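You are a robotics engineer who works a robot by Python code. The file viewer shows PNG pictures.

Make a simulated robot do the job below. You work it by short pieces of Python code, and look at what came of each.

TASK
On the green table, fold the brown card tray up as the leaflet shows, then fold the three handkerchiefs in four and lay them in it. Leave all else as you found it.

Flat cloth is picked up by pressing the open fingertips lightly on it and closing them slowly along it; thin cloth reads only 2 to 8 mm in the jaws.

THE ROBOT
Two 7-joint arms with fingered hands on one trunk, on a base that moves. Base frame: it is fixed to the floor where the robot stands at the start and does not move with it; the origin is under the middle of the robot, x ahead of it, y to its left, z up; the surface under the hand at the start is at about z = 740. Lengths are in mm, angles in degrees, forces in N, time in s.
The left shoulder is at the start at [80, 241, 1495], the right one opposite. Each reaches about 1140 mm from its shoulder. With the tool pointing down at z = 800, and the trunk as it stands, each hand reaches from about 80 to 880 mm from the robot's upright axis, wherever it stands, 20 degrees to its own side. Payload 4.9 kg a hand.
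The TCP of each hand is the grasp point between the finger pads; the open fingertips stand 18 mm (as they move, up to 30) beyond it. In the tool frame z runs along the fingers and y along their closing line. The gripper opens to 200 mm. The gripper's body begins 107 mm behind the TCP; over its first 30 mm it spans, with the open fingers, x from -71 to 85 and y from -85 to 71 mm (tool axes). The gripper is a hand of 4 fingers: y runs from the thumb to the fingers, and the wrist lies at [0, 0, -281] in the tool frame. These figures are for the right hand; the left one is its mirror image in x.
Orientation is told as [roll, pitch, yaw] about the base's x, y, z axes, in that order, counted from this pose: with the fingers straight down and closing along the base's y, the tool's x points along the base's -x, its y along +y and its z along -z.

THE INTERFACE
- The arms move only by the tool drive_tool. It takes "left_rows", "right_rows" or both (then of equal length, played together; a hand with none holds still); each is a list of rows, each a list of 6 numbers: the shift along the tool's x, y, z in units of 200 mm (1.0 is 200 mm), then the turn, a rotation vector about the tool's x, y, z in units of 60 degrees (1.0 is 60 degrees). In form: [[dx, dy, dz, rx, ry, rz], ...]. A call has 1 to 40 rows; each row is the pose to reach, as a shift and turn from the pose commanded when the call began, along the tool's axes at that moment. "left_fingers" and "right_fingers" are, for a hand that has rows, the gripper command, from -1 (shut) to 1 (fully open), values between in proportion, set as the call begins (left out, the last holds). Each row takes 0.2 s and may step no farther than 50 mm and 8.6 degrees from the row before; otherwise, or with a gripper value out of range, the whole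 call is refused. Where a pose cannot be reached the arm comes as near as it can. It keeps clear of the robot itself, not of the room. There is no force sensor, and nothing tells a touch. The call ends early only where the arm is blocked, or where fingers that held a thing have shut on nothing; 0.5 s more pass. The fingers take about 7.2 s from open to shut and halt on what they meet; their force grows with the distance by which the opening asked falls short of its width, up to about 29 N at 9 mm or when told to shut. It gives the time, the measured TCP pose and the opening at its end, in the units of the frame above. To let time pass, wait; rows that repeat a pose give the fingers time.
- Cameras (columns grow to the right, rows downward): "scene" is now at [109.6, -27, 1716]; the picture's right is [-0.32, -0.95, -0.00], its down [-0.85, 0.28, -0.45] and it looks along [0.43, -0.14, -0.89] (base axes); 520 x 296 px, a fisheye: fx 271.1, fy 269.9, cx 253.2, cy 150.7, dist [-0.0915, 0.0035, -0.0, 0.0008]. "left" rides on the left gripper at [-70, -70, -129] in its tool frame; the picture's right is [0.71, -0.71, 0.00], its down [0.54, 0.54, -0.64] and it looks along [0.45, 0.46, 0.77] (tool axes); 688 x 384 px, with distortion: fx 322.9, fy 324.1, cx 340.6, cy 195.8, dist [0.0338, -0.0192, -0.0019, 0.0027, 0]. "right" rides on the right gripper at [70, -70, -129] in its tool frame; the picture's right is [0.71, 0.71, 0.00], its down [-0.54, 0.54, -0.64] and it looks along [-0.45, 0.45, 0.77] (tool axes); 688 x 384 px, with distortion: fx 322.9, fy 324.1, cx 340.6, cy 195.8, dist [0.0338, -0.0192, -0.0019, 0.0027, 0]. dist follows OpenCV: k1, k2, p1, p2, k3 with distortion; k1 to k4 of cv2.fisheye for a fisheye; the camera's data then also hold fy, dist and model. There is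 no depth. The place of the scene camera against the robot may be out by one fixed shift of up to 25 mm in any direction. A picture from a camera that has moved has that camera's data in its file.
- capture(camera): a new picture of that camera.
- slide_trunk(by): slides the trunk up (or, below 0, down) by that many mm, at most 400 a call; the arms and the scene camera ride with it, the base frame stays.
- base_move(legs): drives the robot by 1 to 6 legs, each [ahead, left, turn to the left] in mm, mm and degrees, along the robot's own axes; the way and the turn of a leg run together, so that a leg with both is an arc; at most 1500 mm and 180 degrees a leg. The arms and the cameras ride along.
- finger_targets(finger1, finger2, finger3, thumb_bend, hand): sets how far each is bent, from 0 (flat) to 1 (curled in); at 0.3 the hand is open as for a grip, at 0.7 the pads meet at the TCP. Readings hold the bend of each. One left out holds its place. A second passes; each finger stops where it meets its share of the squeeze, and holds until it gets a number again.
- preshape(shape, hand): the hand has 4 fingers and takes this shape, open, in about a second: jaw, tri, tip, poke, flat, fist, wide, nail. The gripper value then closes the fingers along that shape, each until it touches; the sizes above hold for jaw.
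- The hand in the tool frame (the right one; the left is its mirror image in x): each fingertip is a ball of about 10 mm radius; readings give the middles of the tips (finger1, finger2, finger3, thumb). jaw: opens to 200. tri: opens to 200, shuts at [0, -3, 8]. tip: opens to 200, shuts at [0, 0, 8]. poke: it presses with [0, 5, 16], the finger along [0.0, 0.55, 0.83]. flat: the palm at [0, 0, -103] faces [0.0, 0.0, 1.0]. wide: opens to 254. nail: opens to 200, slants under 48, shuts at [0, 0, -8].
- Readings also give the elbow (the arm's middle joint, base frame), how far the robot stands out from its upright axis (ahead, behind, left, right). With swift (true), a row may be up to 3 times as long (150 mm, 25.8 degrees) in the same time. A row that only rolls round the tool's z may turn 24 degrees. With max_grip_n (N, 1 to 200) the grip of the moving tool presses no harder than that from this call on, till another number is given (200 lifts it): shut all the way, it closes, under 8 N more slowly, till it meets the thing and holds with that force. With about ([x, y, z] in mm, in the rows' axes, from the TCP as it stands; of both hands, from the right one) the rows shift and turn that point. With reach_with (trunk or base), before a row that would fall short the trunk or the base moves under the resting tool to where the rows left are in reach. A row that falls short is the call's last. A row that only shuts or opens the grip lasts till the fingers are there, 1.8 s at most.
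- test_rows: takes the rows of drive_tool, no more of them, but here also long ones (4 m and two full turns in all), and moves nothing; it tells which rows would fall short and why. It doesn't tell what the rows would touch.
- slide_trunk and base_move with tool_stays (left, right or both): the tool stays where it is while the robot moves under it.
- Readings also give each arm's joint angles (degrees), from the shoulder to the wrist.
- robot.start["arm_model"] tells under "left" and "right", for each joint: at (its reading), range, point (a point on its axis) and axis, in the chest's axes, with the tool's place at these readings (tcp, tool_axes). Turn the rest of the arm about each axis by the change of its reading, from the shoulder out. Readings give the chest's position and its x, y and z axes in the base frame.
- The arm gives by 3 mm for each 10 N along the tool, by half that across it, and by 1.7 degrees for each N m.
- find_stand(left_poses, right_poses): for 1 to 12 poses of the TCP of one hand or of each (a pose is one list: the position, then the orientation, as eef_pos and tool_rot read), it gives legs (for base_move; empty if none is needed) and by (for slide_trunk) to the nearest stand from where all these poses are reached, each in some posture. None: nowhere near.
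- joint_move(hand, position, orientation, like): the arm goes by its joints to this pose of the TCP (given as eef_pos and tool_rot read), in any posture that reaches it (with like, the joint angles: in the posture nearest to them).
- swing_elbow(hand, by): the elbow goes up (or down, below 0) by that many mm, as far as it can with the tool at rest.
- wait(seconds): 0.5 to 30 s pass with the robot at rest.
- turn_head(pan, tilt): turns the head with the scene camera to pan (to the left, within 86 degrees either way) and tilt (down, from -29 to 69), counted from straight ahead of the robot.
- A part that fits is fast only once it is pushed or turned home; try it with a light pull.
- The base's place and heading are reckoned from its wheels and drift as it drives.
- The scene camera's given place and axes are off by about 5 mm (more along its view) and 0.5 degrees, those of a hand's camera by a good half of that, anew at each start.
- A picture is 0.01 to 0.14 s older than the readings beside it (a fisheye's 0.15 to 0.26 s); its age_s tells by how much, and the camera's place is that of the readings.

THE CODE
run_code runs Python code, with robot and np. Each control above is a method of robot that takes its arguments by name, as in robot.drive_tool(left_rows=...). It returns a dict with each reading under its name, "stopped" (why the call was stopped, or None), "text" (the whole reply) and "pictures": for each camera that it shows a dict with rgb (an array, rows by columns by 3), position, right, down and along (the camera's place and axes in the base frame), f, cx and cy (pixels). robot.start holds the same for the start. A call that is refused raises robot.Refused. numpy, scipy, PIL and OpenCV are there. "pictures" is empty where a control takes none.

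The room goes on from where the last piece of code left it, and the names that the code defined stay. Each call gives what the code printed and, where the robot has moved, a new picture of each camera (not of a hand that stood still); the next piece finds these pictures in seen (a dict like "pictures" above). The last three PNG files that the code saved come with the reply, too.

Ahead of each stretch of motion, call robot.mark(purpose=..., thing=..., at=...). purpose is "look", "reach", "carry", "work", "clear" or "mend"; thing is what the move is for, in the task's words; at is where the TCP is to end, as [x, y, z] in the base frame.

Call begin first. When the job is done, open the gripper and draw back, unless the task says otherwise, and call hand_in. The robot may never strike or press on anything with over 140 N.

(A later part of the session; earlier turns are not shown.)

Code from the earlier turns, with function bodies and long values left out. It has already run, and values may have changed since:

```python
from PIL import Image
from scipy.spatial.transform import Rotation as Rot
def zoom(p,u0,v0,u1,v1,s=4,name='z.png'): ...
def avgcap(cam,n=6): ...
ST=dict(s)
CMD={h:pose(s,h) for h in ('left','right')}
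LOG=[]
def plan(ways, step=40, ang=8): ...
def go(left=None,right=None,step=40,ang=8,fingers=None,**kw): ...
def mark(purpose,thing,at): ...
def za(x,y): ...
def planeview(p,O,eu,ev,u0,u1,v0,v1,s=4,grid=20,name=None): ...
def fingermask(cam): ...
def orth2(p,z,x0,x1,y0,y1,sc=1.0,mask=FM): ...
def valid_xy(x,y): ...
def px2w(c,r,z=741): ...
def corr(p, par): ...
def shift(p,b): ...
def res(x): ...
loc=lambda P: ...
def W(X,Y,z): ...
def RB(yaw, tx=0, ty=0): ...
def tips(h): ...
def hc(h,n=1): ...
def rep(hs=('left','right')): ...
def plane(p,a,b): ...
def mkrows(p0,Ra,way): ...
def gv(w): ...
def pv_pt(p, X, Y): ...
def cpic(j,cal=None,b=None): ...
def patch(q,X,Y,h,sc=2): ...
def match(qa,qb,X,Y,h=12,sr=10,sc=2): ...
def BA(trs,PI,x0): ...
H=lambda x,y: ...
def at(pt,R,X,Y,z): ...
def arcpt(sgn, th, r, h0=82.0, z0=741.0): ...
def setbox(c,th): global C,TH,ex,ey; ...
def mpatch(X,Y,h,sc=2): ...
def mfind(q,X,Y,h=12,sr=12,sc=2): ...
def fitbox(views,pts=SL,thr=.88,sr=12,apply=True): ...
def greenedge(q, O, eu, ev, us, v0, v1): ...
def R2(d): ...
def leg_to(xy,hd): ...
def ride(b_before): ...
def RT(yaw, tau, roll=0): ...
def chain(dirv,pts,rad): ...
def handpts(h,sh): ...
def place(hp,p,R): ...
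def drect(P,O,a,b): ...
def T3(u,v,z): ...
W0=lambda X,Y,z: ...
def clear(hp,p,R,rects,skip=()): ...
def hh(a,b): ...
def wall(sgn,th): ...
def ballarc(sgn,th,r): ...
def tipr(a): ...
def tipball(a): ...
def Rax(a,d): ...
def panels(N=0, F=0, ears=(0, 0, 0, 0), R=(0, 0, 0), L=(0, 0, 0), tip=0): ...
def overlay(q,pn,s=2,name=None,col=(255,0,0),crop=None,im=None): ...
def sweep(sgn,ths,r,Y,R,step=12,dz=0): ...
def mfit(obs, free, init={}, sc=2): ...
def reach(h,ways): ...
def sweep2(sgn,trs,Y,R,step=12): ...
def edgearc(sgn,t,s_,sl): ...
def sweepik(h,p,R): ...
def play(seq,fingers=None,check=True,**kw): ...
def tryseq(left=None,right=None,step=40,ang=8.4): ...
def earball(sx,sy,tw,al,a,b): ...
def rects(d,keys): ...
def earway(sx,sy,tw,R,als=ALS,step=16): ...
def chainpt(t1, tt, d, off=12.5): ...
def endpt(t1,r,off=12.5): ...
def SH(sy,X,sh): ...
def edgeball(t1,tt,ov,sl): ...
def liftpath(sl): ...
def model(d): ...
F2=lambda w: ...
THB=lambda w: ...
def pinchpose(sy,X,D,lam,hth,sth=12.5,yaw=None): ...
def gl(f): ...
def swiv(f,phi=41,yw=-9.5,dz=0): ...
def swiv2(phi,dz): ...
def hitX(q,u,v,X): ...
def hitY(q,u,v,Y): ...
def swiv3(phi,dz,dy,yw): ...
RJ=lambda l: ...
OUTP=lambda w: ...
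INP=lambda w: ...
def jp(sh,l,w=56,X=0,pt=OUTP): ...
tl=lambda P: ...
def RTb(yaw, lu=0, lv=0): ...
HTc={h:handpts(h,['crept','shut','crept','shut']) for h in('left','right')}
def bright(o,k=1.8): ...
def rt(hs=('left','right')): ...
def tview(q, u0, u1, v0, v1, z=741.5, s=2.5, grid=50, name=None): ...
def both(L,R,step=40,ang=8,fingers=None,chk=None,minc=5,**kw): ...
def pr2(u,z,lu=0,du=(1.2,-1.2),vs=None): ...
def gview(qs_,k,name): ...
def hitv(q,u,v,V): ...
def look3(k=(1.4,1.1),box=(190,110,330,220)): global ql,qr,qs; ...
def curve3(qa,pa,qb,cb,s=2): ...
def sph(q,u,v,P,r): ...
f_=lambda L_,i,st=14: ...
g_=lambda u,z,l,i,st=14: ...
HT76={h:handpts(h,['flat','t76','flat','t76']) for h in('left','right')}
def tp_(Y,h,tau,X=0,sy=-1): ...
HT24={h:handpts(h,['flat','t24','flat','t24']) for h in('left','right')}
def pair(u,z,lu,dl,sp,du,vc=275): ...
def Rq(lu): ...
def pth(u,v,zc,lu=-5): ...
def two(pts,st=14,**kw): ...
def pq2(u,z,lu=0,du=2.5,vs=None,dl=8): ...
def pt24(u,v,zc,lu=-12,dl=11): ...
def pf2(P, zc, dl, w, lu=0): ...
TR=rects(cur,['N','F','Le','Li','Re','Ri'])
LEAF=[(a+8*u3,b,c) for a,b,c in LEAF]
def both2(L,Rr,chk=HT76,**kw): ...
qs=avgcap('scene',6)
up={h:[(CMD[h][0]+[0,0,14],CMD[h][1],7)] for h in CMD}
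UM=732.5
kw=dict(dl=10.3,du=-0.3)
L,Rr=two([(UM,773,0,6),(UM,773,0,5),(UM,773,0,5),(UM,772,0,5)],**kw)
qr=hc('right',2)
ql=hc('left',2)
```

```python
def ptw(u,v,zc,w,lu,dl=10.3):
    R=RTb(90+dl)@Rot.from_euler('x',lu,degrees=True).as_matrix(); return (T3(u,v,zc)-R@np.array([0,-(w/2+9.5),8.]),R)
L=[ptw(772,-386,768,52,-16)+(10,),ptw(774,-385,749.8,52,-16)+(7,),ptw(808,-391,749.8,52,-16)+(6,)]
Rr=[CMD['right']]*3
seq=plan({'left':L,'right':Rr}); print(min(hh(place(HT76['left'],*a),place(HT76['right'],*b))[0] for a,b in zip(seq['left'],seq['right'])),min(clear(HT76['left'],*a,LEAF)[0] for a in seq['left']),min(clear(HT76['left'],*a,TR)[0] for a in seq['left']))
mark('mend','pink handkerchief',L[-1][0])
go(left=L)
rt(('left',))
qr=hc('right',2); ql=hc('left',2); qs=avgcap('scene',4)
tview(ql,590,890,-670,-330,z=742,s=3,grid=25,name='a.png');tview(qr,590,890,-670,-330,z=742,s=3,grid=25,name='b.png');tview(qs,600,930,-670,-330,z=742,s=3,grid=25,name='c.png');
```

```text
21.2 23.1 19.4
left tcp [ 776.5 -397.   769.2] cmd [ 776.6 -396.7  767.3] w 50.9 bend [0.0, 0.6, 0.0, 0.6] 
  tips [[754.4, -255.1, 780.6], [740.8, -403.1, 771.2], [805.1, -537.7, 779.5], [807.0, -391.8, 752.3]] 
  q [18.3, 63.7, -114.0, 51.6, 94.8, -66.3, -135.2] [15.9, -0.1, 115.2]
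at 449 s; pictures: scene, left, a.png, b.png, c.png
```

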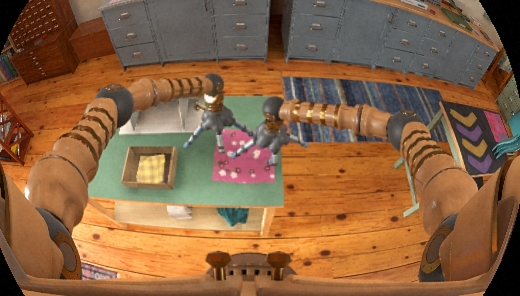

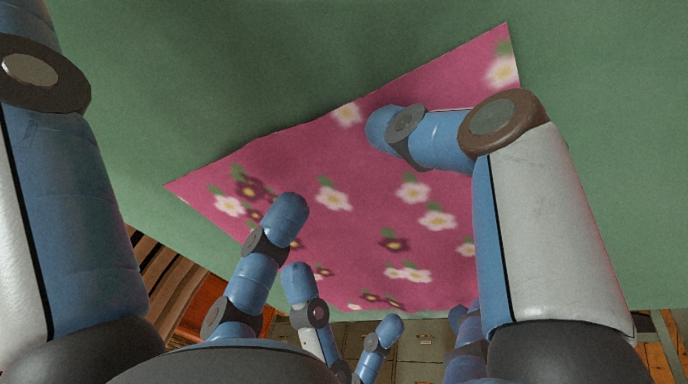

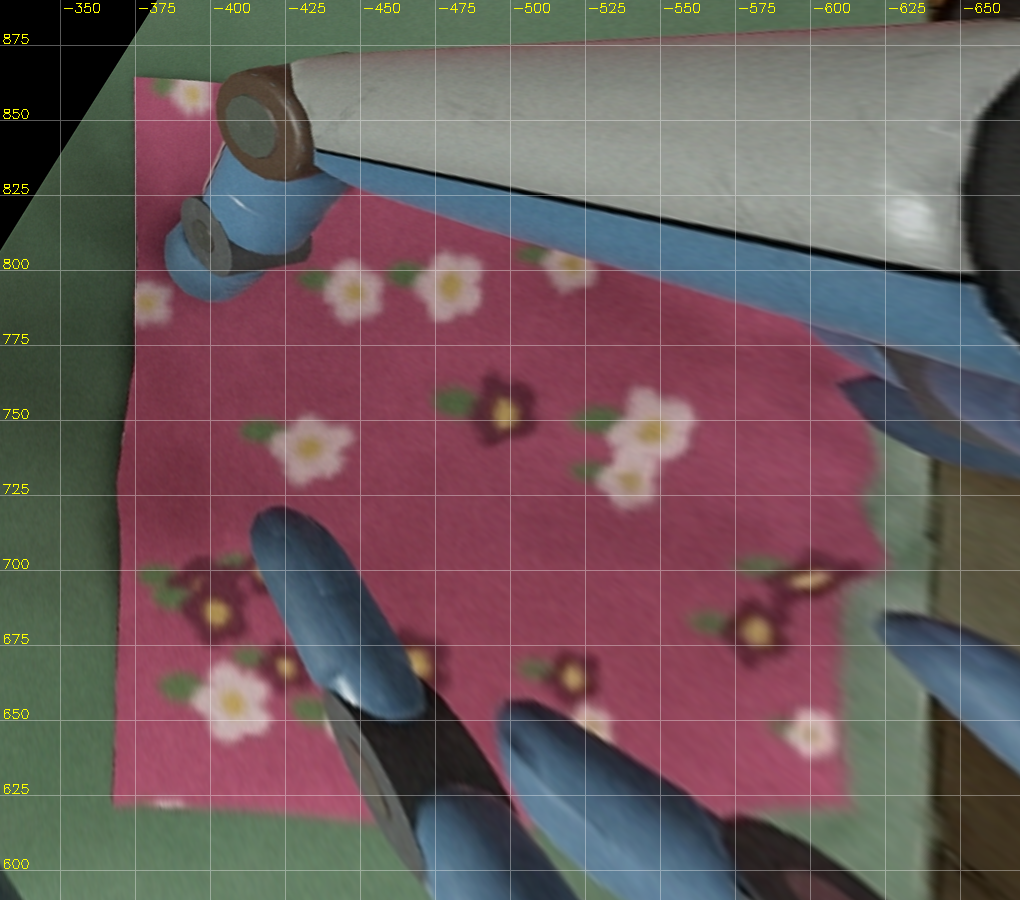

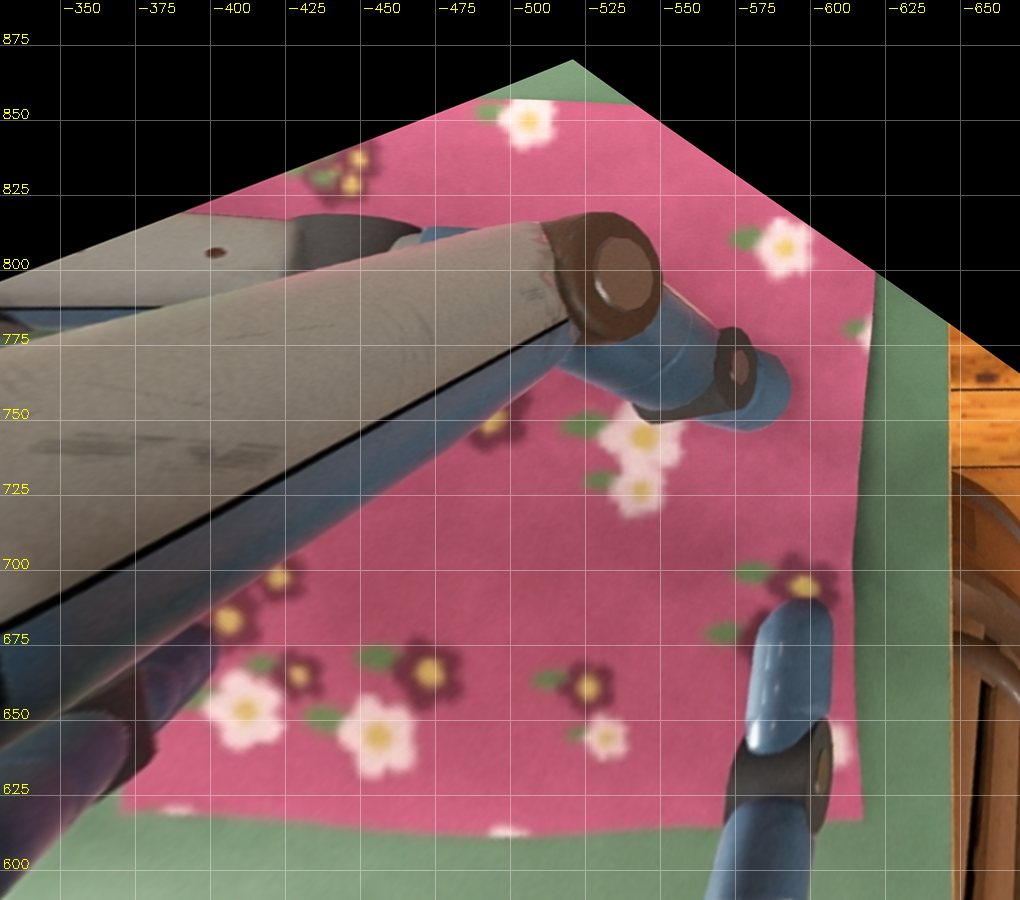

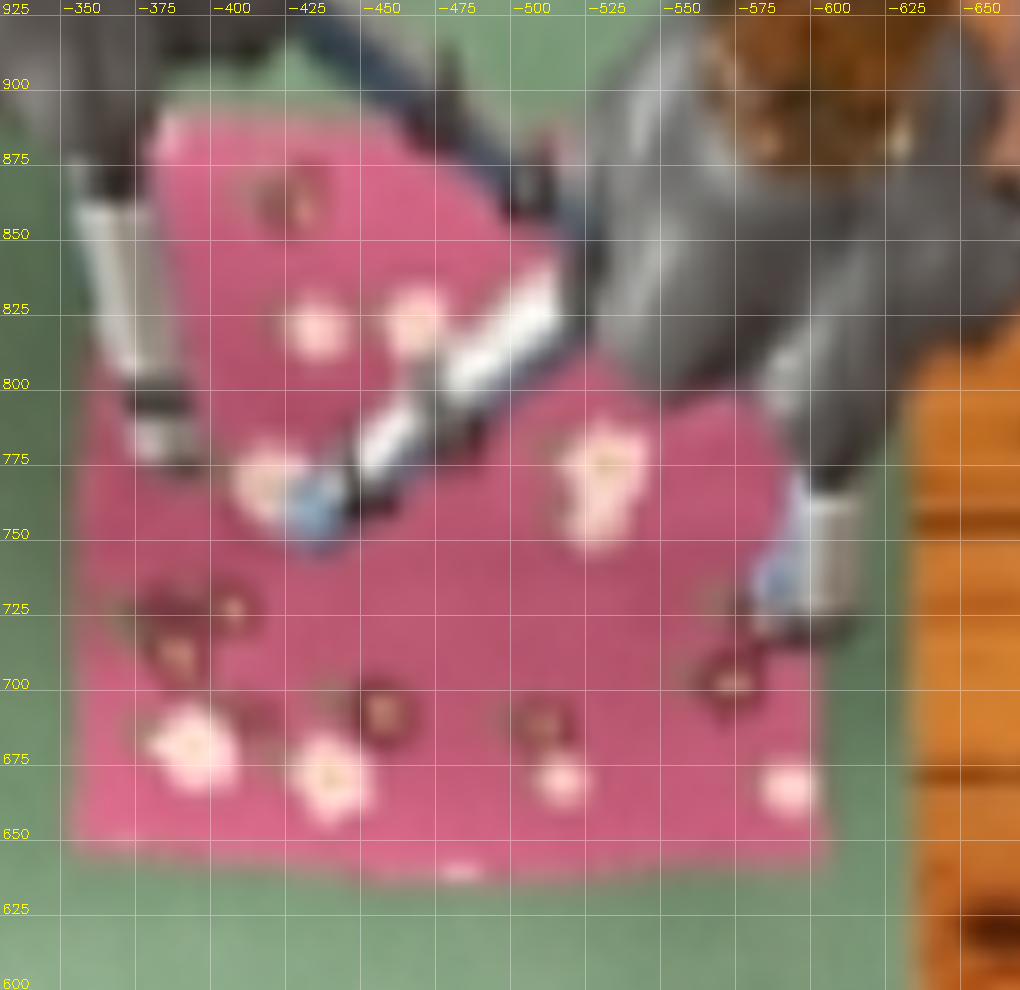

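```python
VS=(-392.5,-594.5); UM=738.7; kw=dict(dl=8.5,du=3.2)
L,Rr=two([(UM,774,0,14),(UM,764,0,10),(UM,756.4,0,5)],**kw)
L=[ptw(808,-391,768,52,-16)+(9,)]+L; Rr=[CMD['right']]+Rr
mark('reach','pink handkerchief',Rr[-1][0])
both2(L,Rr); rt()
mark('work','pink handkerchief',Rr[-1][0])
try: play({h:[CMD[h]]*4 for h in CMD},fingers={'left':-1,'right':-1},check=False)
except RuntimeError as e: print(str(e)[:300])
rt()
qr=hc('right',1); ql=hc('left',1)
o=np.hstack([bright(zoom(ql,230,70,420,260,4,None),1.6),zoom(qr,270,70,460,260,4,None)]); Image.fromarray(o).save('c.png')
tview(ql,590,890,-670,-330,z=742,s=3,grid=25,name='a.png');tview(qr,590,890,-670,-330,z=742,s=3,grid=25,name='b.png');
```

```text
tray gap 21.1
rows 9 hand gap 9.9 leaflet gap [np.float64(25.8), np.float64(259.9)]
left tcp [ 741.6 -392.9  759.4] cmd [ 741.9 -392.5  756.4] w 52.2 bend [0.0, 0.6, 0.0, 0.6] 
  tips [[720.7, -250.8, 770.5], [706.8, -398.5, 751.4], [762.6, -534.8, 771.0], [775.7, -388.2, 751.8]] 
  q [27.0, 68.1, -125.8, 77.2, 71.4, -51.8, -108.1] [-0.4, 0.2, 113.4]
right tcp [ 735.1 -594.3  759.3] cmd [ 735.5 -594.5  756.4] w 52.4 bend [0.0, 0.6, 0.0, 0.59] 
  tips [[756.9, -738.7, 774.0], [700.5, -599.8, 751.0], [713.5, -449.2, 770.7], [770.0, -588.9, 752.0]] 
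  q [27.8, 56.6, -110.9, 75.9, 59.0, -65.1, -126.6] [0.0, 0.3, 113.7]
left tcp [ 741.7 -393.3  759.8] cmd [ 741.9 -392.5  756.4] w 0.0 bend [0.22, 0.69, 0.19, 0.7] 
  tips [[724.3, -273.8, 754.9], [730.9, -395.3, 752.3], [760.0, -516.6, 758.1], [747.7, -392.3, 751.4]] 
  q [27.0, 68.1, -125.8, 77.2, 71.5, -51.9, -108.2] [-0.4, 0.3, 113.4]
right tcp [ 735.2 -594.1  760. ] cmd [ 735.5 -594.5  756.4] w 0.0 bend [0.24, 0.7, 0.25, 0.7] 
  tips [[752.6, -710.9, 756.3], [725.1, -595.8, 751.8], [716.7, -477.5, 754.6], [743.7, -592.6, 750.8]] 
  q [27.8, 56.6, -110.8, 76.0, 59.0, -65.1, -126.6] [0.0, 0.3, 113.7]
at 455 s; pictures: scene, right, left, c.png, a.png, b.png
```

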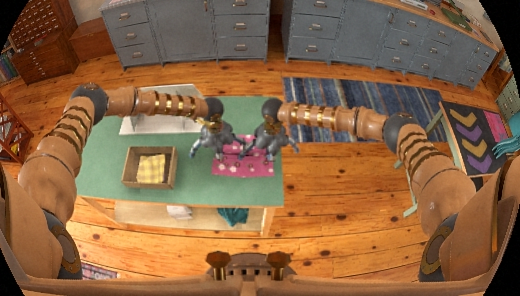

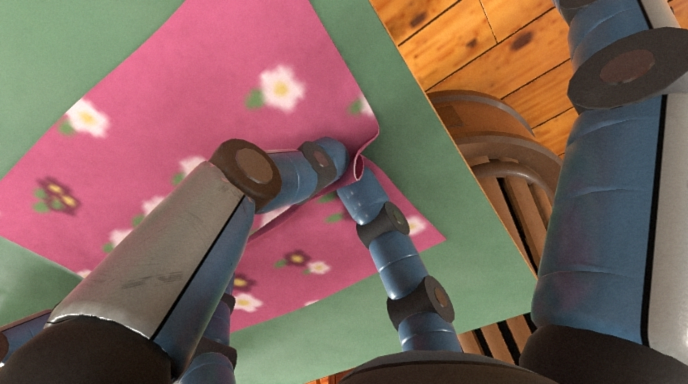

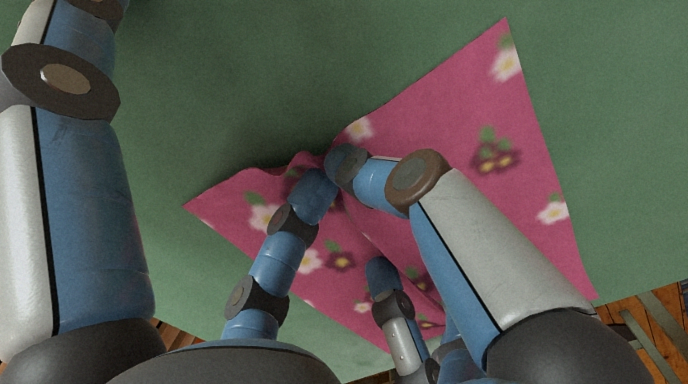

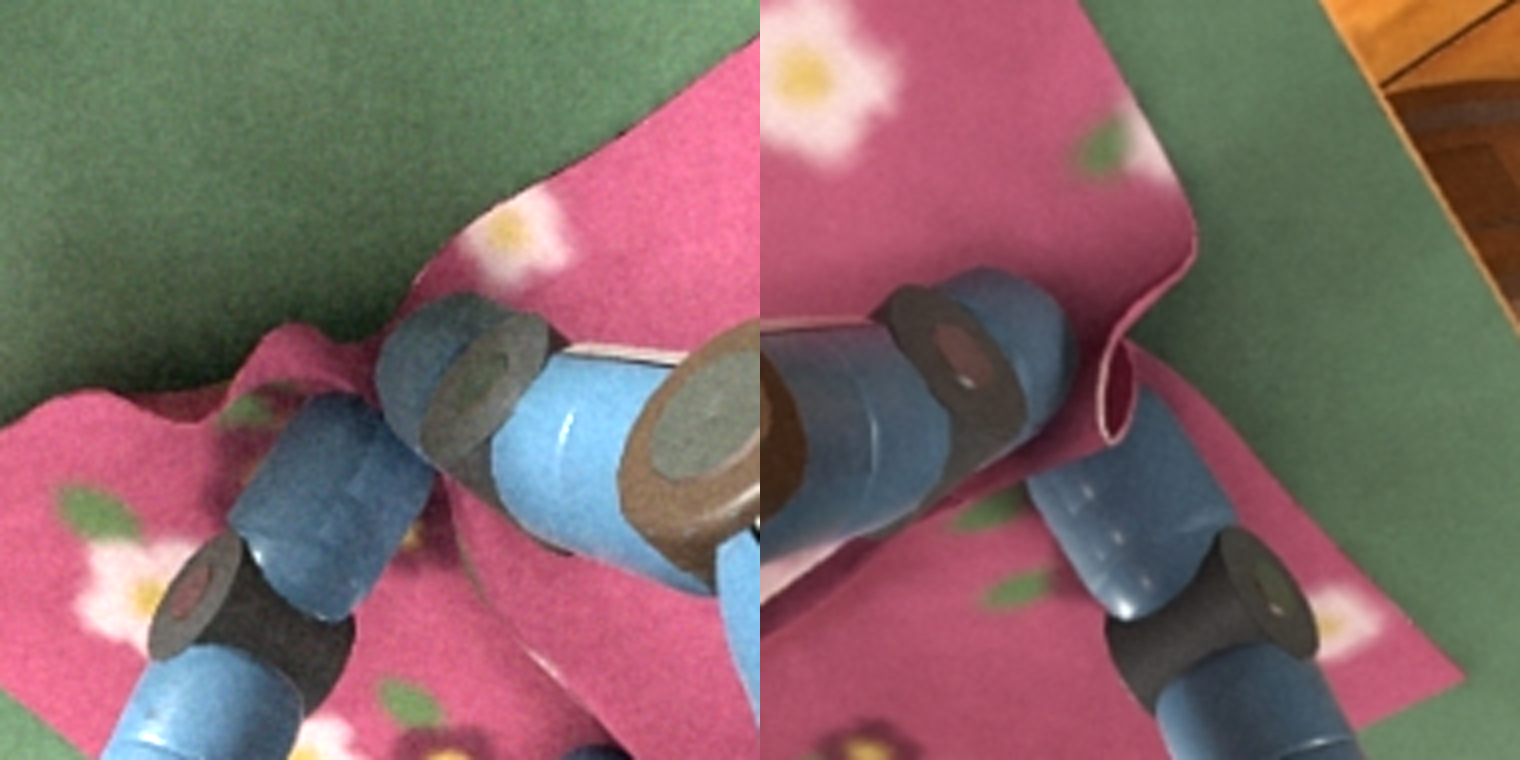

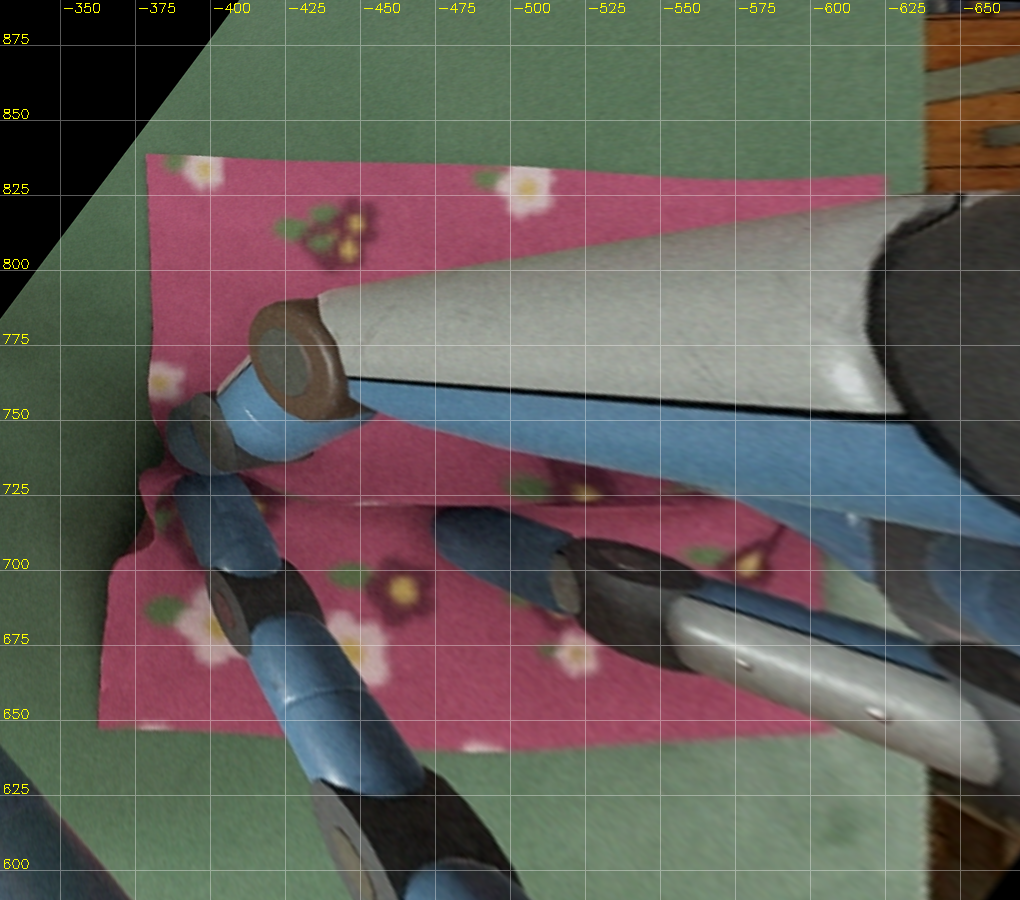

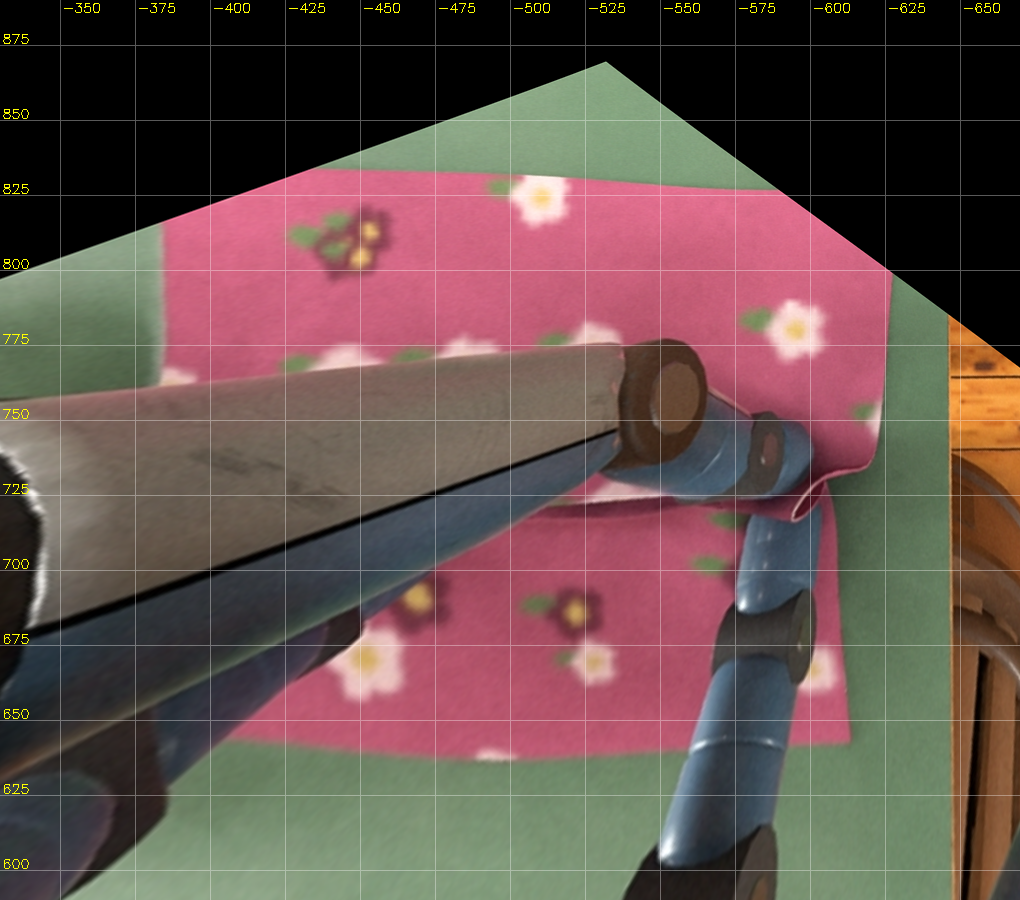

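```python
p,R=CMD['left']; tgt=(p+[0,0,19],R)
print(hh(place(HTc['left'],*tgt),place(HTc['right'],*CMD['right'])))
mark('work','pink handkerchief',tgt[0])
try: go(left=[tgt+(6,)])
except RuntimeError as e: print(str(e)[-150:])
rt(('left',))
qr=hc('right',1); ql=hc('left',1)
Image.fromarray(bright(zoom(ql,170,60,500,350,4,None),1.7)).save('a.png'); tview(ql,590,890,-670,-330,z=742,s=3,grid=25,name='b.png');
```

```text
(np.float64(10.5), np.str_('f3'), np.str_('f3'))
left tcp [ 741.2 -392.8  776.4] cmd [ 741.9 -392.5  775.4] w 0.0 bend [0.26, 0.7, 0.26, 0.7] 
  tips [[724.6, -278.3, 770.1], [730.3, -394.7, 768.9], [758.8, -507.6, 771.0], [747.1, -391.7, 768.0]] 
  q [27.5, 70.2, -126.0, 80.1, 72.0, -52.5, -106.8] [-0.3, 0.2, 113.4]
at 457 s; pictures: scene, left, a.png, b.png
```

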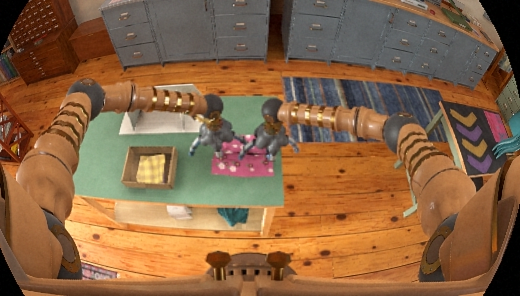

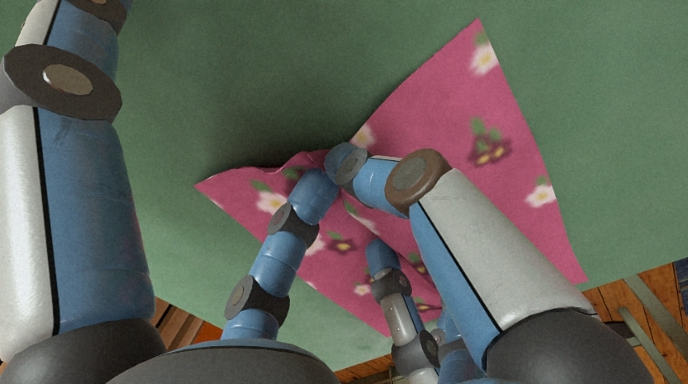

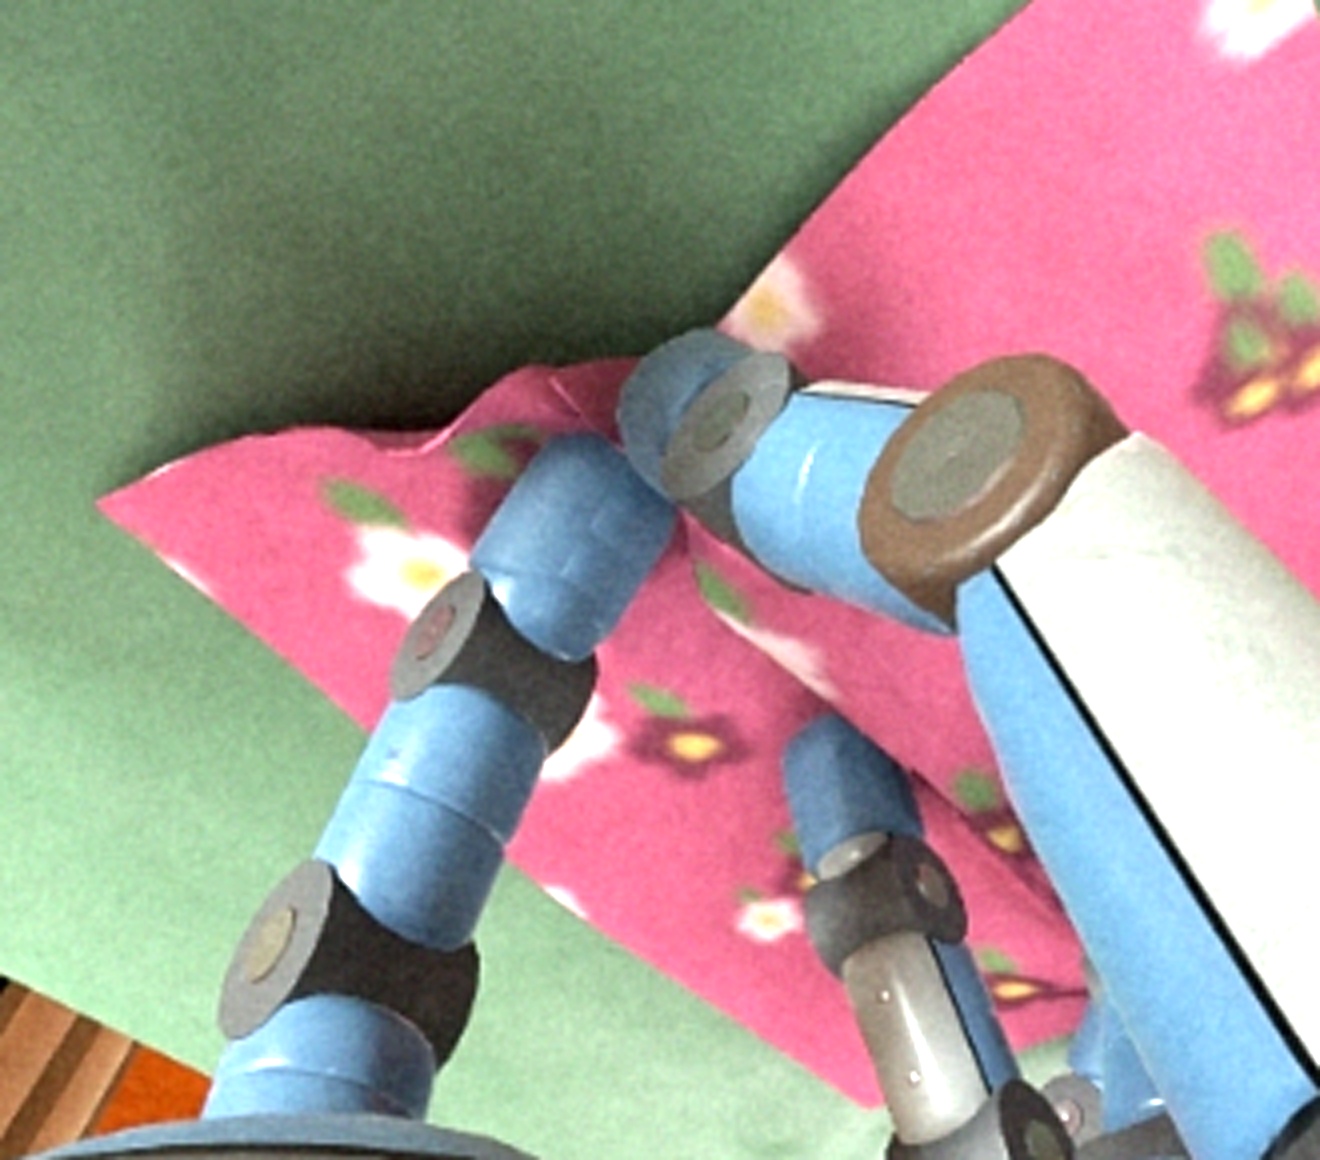

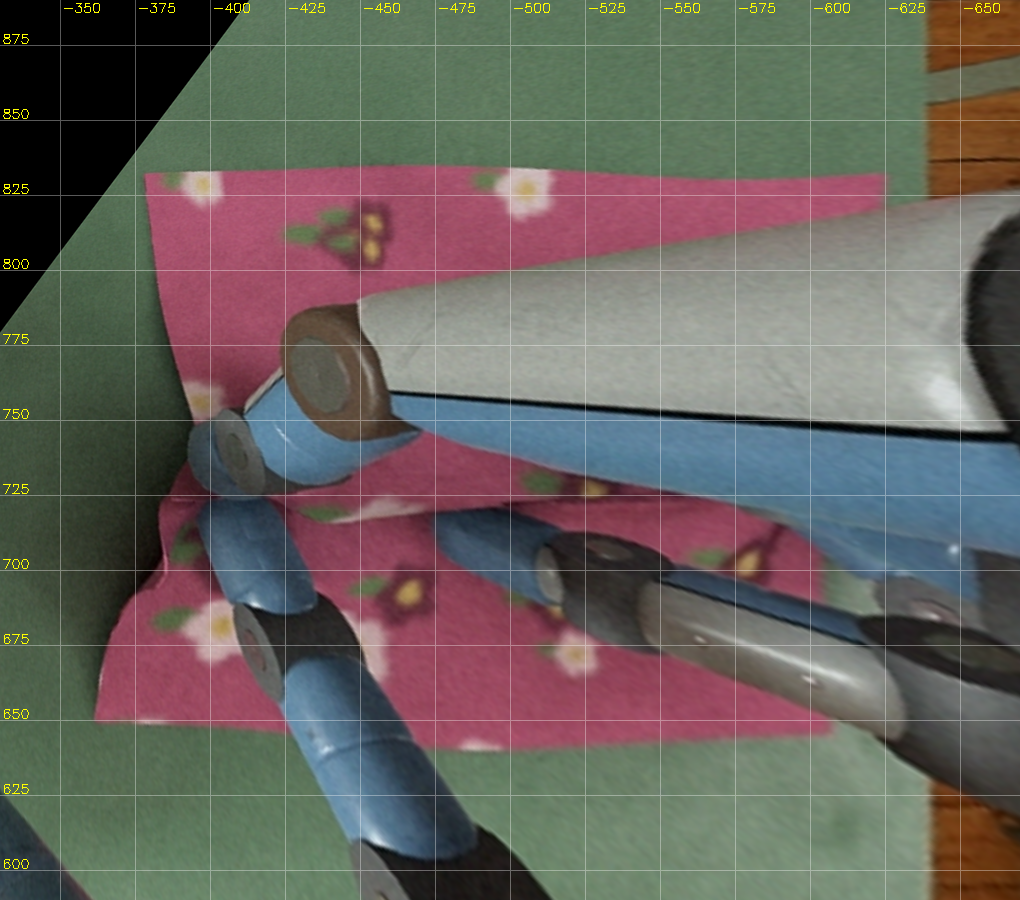

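```python
L,Rr=two([(UM-1,783,0,7),(UM-3,820,0,10),(UM-12,880,2,14)],**kw)
mark('work','pink handkerchief',Rr[-1][0])
both2(L,Rr,chk=HTc)
rt()
qr=hc('right',1); ql=hc('left',1); qs=avgcap('scene',3)
Image.fromarray(bright(zoom(ql,100,30,600,384,2.5,None),1.5)).save('a.png');Image.fromarray(zoom(qr,100,30,600,384,2.5,None)).save('b.png'); zoom(qs,180,100,320,210,7,'c.png');
```

```text
tray gap 52.8
rows 13 hand gap 9.5 leaflet gap [np.float64(56.9), np.float64(250.6)]
left tcp [ 728.7 -391.9  880.3] cmd [ 729.6 -392.5  880. ] w 0.0 bend [0.26, 0.7, 0.26, 0.7] 
  tips [[712.0, -277.4, 874.2], [718.0, -393.8, 872.6], [746.6, -506.6, 874.7], [734.8, -390.8, 872.1]] 
  q [32.2, 79.1, -123.4, 96.0, 71.2, -58.3, -99.1] [-1.7, 0.1, 113.5]
right tcp [ 722.6 -594.8  880.1] cmd [ 723.2 -594.5  880. ] w 0.0 bend [0.26, 0.7, 0.26, 0.7] 
  tips [[739.6, -708.1, 875.0], [713.0, -596.0, 871.6], [705.5, -480.6, 874.2], [731.8, -593.7, 871.5]] 
  q [34.3, 64.2, -109.2, 95.3, 59.4, -74.2, -118.5] [-2.0, 0.1, 113.7]
at 461 s; pictures: scene, right, left, a.png, b.png, c.png
```

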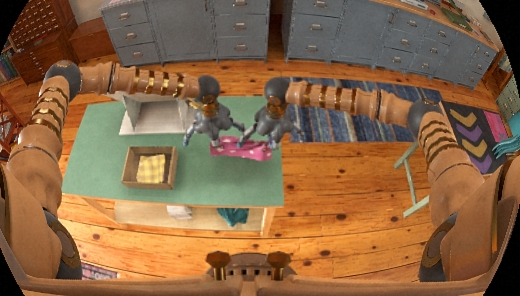

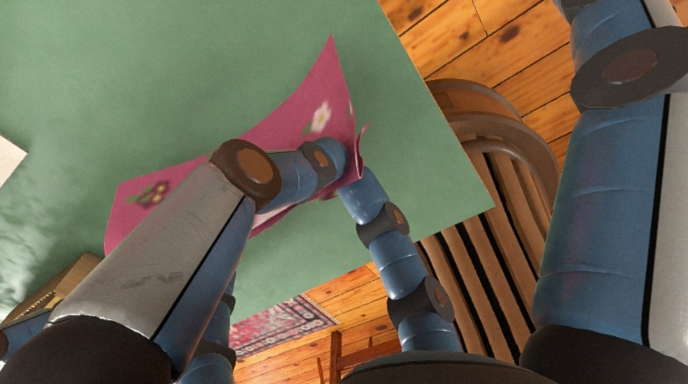

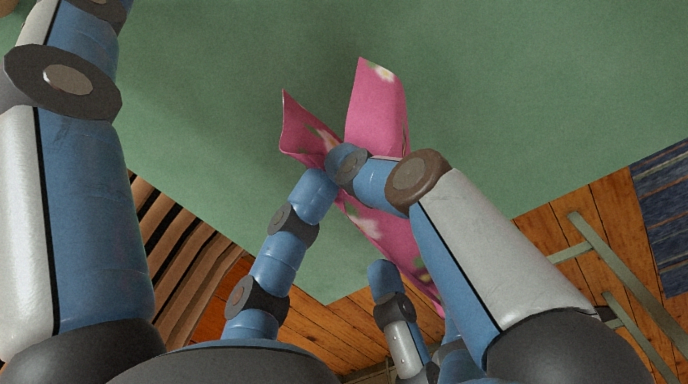

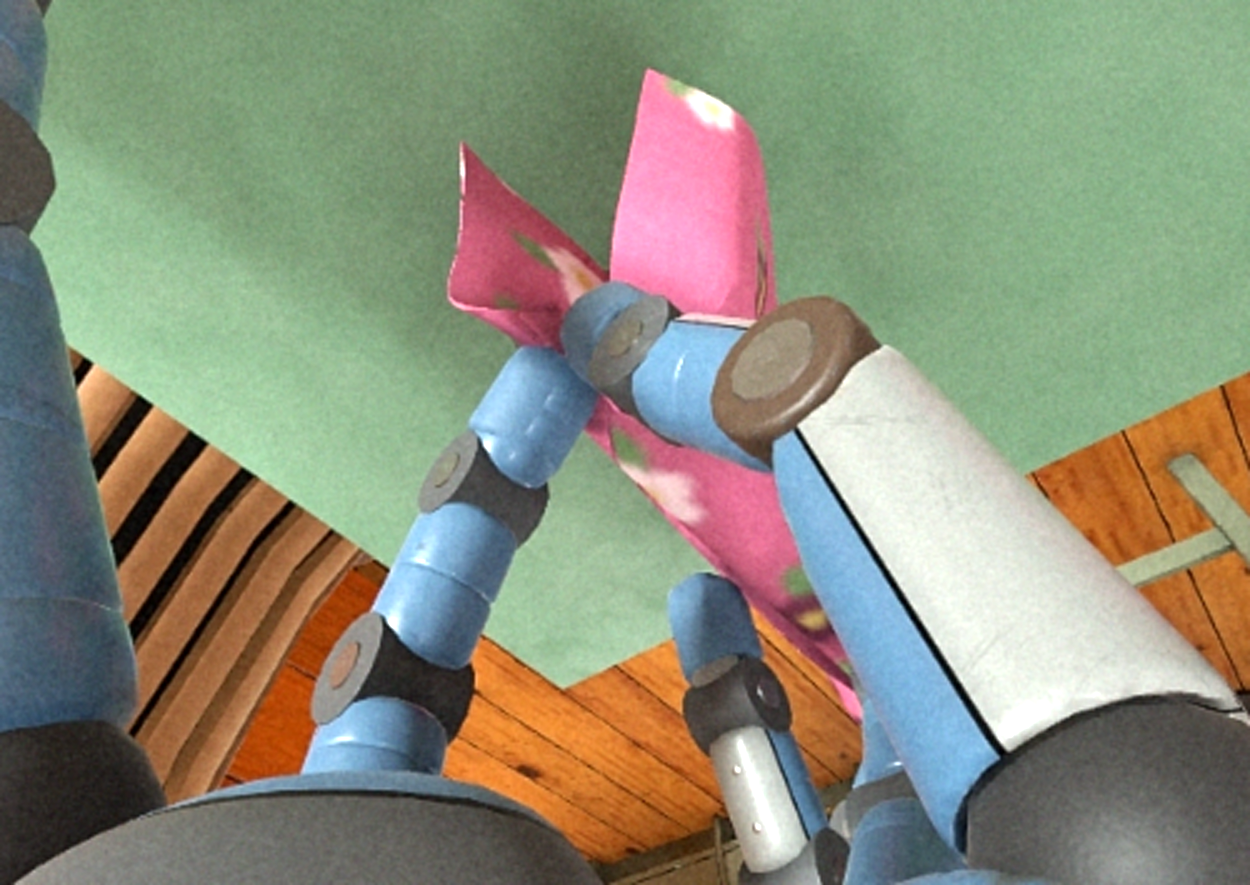

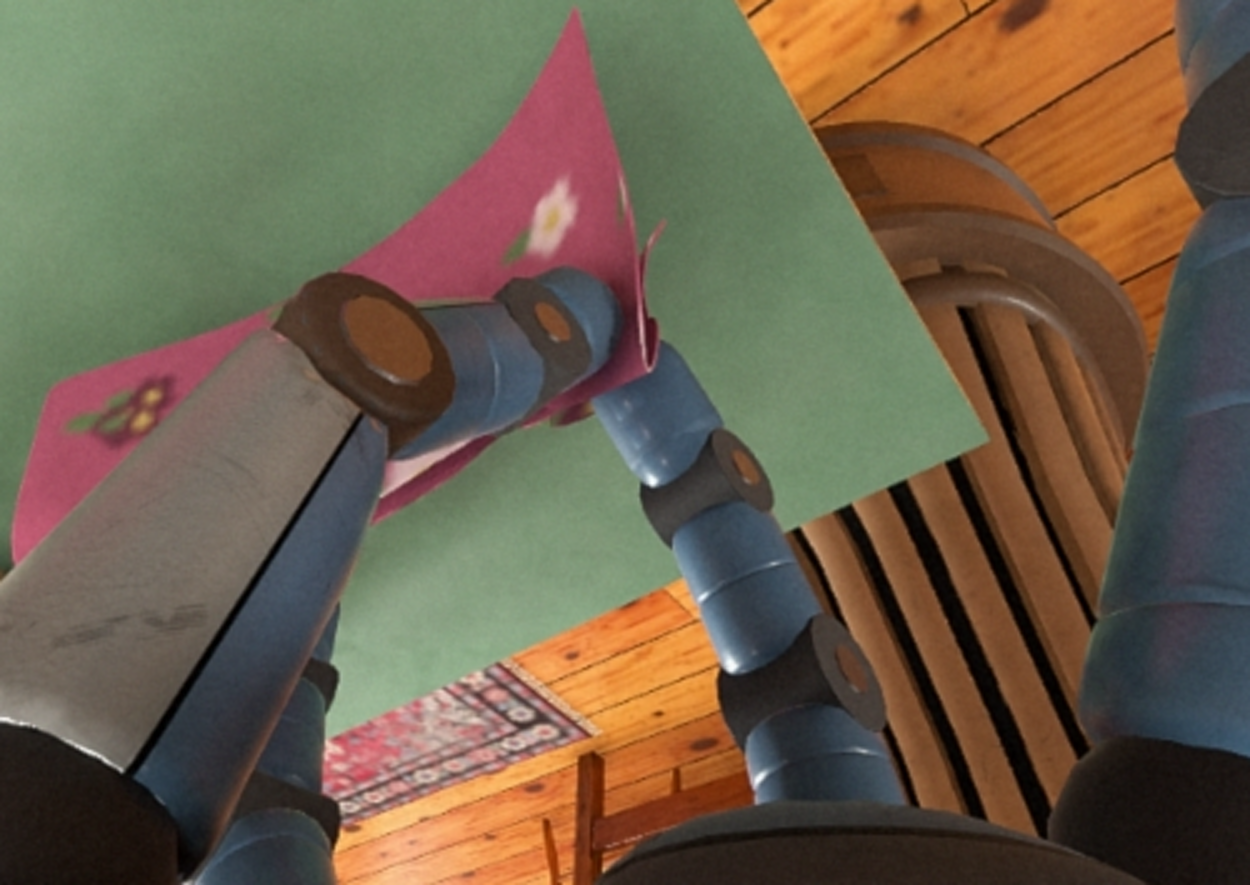

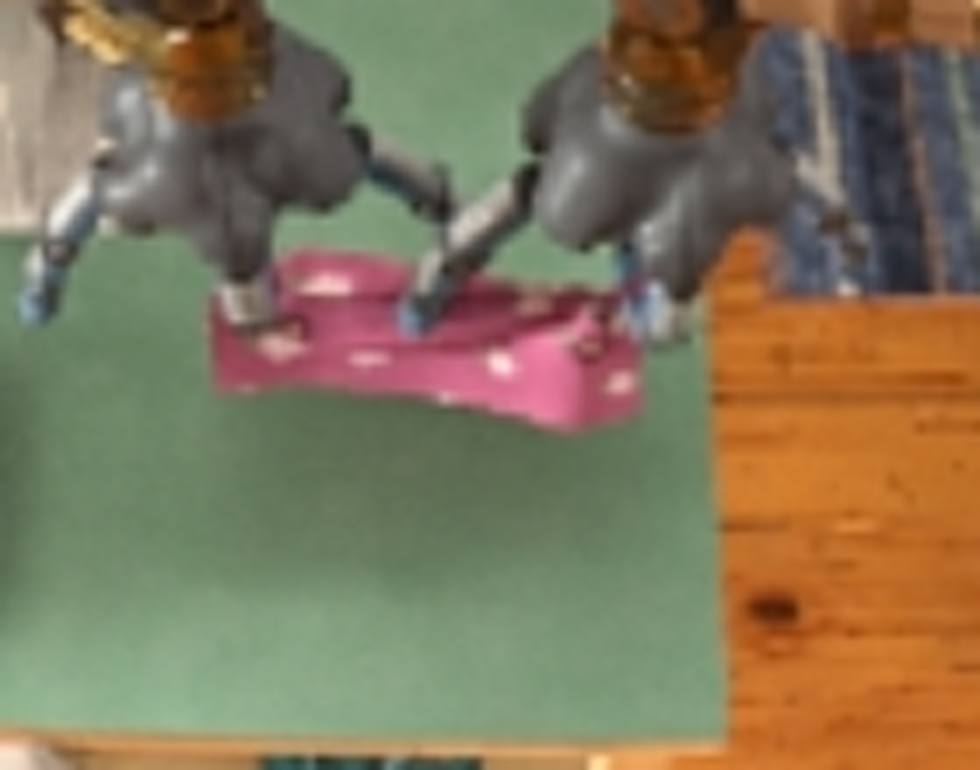

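```python
VS=(-391,-596); kw=dict(dl=10.5,du=2.5)
L,Rr=two([(551,882,8,24),(478,866,0,18),(464,818,-6,14),(501,802,-12,12),(546,793,-20,12),(601,781,-28,12),(661,772,-34,12),(680,771,-36,10)],**kw)
print(tryseq(left=L,right=Rr))
mark('work','pink handkerchief',Rr[-1][0])
both2(L,Rr,chk=HTc)
rt()
qr=hc('right',2); ql=hc('left',2); qs=avgcap('scene',4)
Image.fromarray(bright(zoom(ql,170,60,420,300,4.5,None),1.5)).save('a.png');Image.fromarray(zoom(qr,220,60,470,300,4.5,None)).save('b.png'); tview(qs,500,800,-670,-310,z=742,s=3,grid=25,name='c.png');
```

```text
every row is in reach
tray gap 50.6
rows 38 hand gap 9.1 leaflet gap [np.float64(-0.7), np.float64(194.7)]
Traceback (most recent call last):
  File "code208", line 5, in <module>
    both2(L,Rr,chk=HTc)
    ~~~~~^^^^^^^^^^^^^^
  File "code189", line 5, in both2
    return both(L,Rr,chk=chk,**kw)
  File "code126", line 7, in both
    print('rows',len(cl),'hand gap',min(cl),'leaflet gap',lf); assert min(cl)>minc and min(lf)>12
                                                                      ^^^^^^^^^^^^^^^^^^^^^^^^^^^
AssertionError
at 465 s; pictures: scene
```

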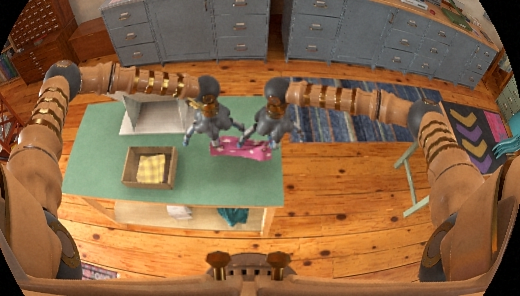

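```python
for u,z,l in [(661,772,-28),(661,771,-24),(675,770,-24),(675,770,-20),(690,780,-20),(708,800,-14),(708,800,-18),(700,850,-5)]:
    print(u,z,l,clear(HT24['left'],*pq2(u,z,l,**kw)[0],LEAF),clear(HT24['left'],*pq2(u,z,l,**kw)[0],TR))
```

```text
661 772 -28 (np.float64(44.5), np.str_('body')) (np.float64(18.6), np.str_('f1'))
661 771 -24 (np.float64(62.8), np.str_('body')) (np.float64(18.8), np.str_('f1'))
675 770 -24 (np.float64(50.5), np.str_('body')) (np.float64(18.8), np.str_('f1'))
675 770 -20 (np.float64(69.5), np.str_('body')) (np.float64(19.1), np.str_('f1'))
690 780 -20 (np.float64(59.6), np.str_('body')) (np.float64(19.1), np.str_('f1'))
708 800 -14 (np.float64(82.1), np.str_('body')) (np.float64(21.3), np.str_('f1'))
708 800 -18 (np.float64(63.7), np.str_('body')) (np.float64(20.9), np.str_('f1'))
700 850 -5 (np.float64(78.5), np.str_('cam')) (np.float64(58.0), np.str_('f1'))
at 465 s; pictures: none, as the robot has not moved
```

```python
L,Rr=two([(551,882,8,24),(478,866,0,18),(464,818,-6,14),(501,802,-12,12),(546,793,-18,12),(601,781,-23,12),(661,771,-25,12),(678,769,-25,10)],**kw)
both2(L,Rr,chk=HTc)
rt()
qr=hc('right',2); ql=hc('left',2); qs=avgcap('scene',4)
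Image.fromarray(bright(zoom(ql,170,60,420,300,4.5,None),1.5)).save('a.png');Image.fromarray(zoom(qr,220,60,470,300,4.5,None)).save('b.png'); tview(qs,500,800,-670,-310,z=742,s=3,grid=25,name='c.png');
```

```text
tray gap 51.4
rows 38 hand gap 10.3 leaflet gap [np.float64(43.2), np.float64(215.6)]
left tcp [ 683.3 -390.5  768.3] cmd [ 683.8 -390.4  768.3] w 0.0 bend [0.26, 0.7, 0.26, 0.7] 
  tips [[660.0, -277.1, 763.1], [670.4, -393.2, 766.3], [702.6, -505.0, 762.5], [686.4, -390.3, 757.6]] 
  q [24.3, 64.7, -120.7, 63.2, 100.5, -67.4, -131.6] [25.0, -0.1, 115.5]
right tcp [ 678.7 -595.2  768.6] cmd [ 678.8 -595.4  768.3] w 0.0 bend [0.26, 0.7, 0.26, 0.7] 
  tips [[696.6, -708.4, 764.0], [665.4, -597.7, 765.6], [655.6, -482.0, 763.4], [681.7, -594.4, 757.1]] 
  q [17.9, 55.7, -104.4, 59.4, 81.2, -81.7, -142.9] [25.1, 0.0, 115.4]
at 477 s; pictures: scene, right, left, a.png, b.png, c.png
```

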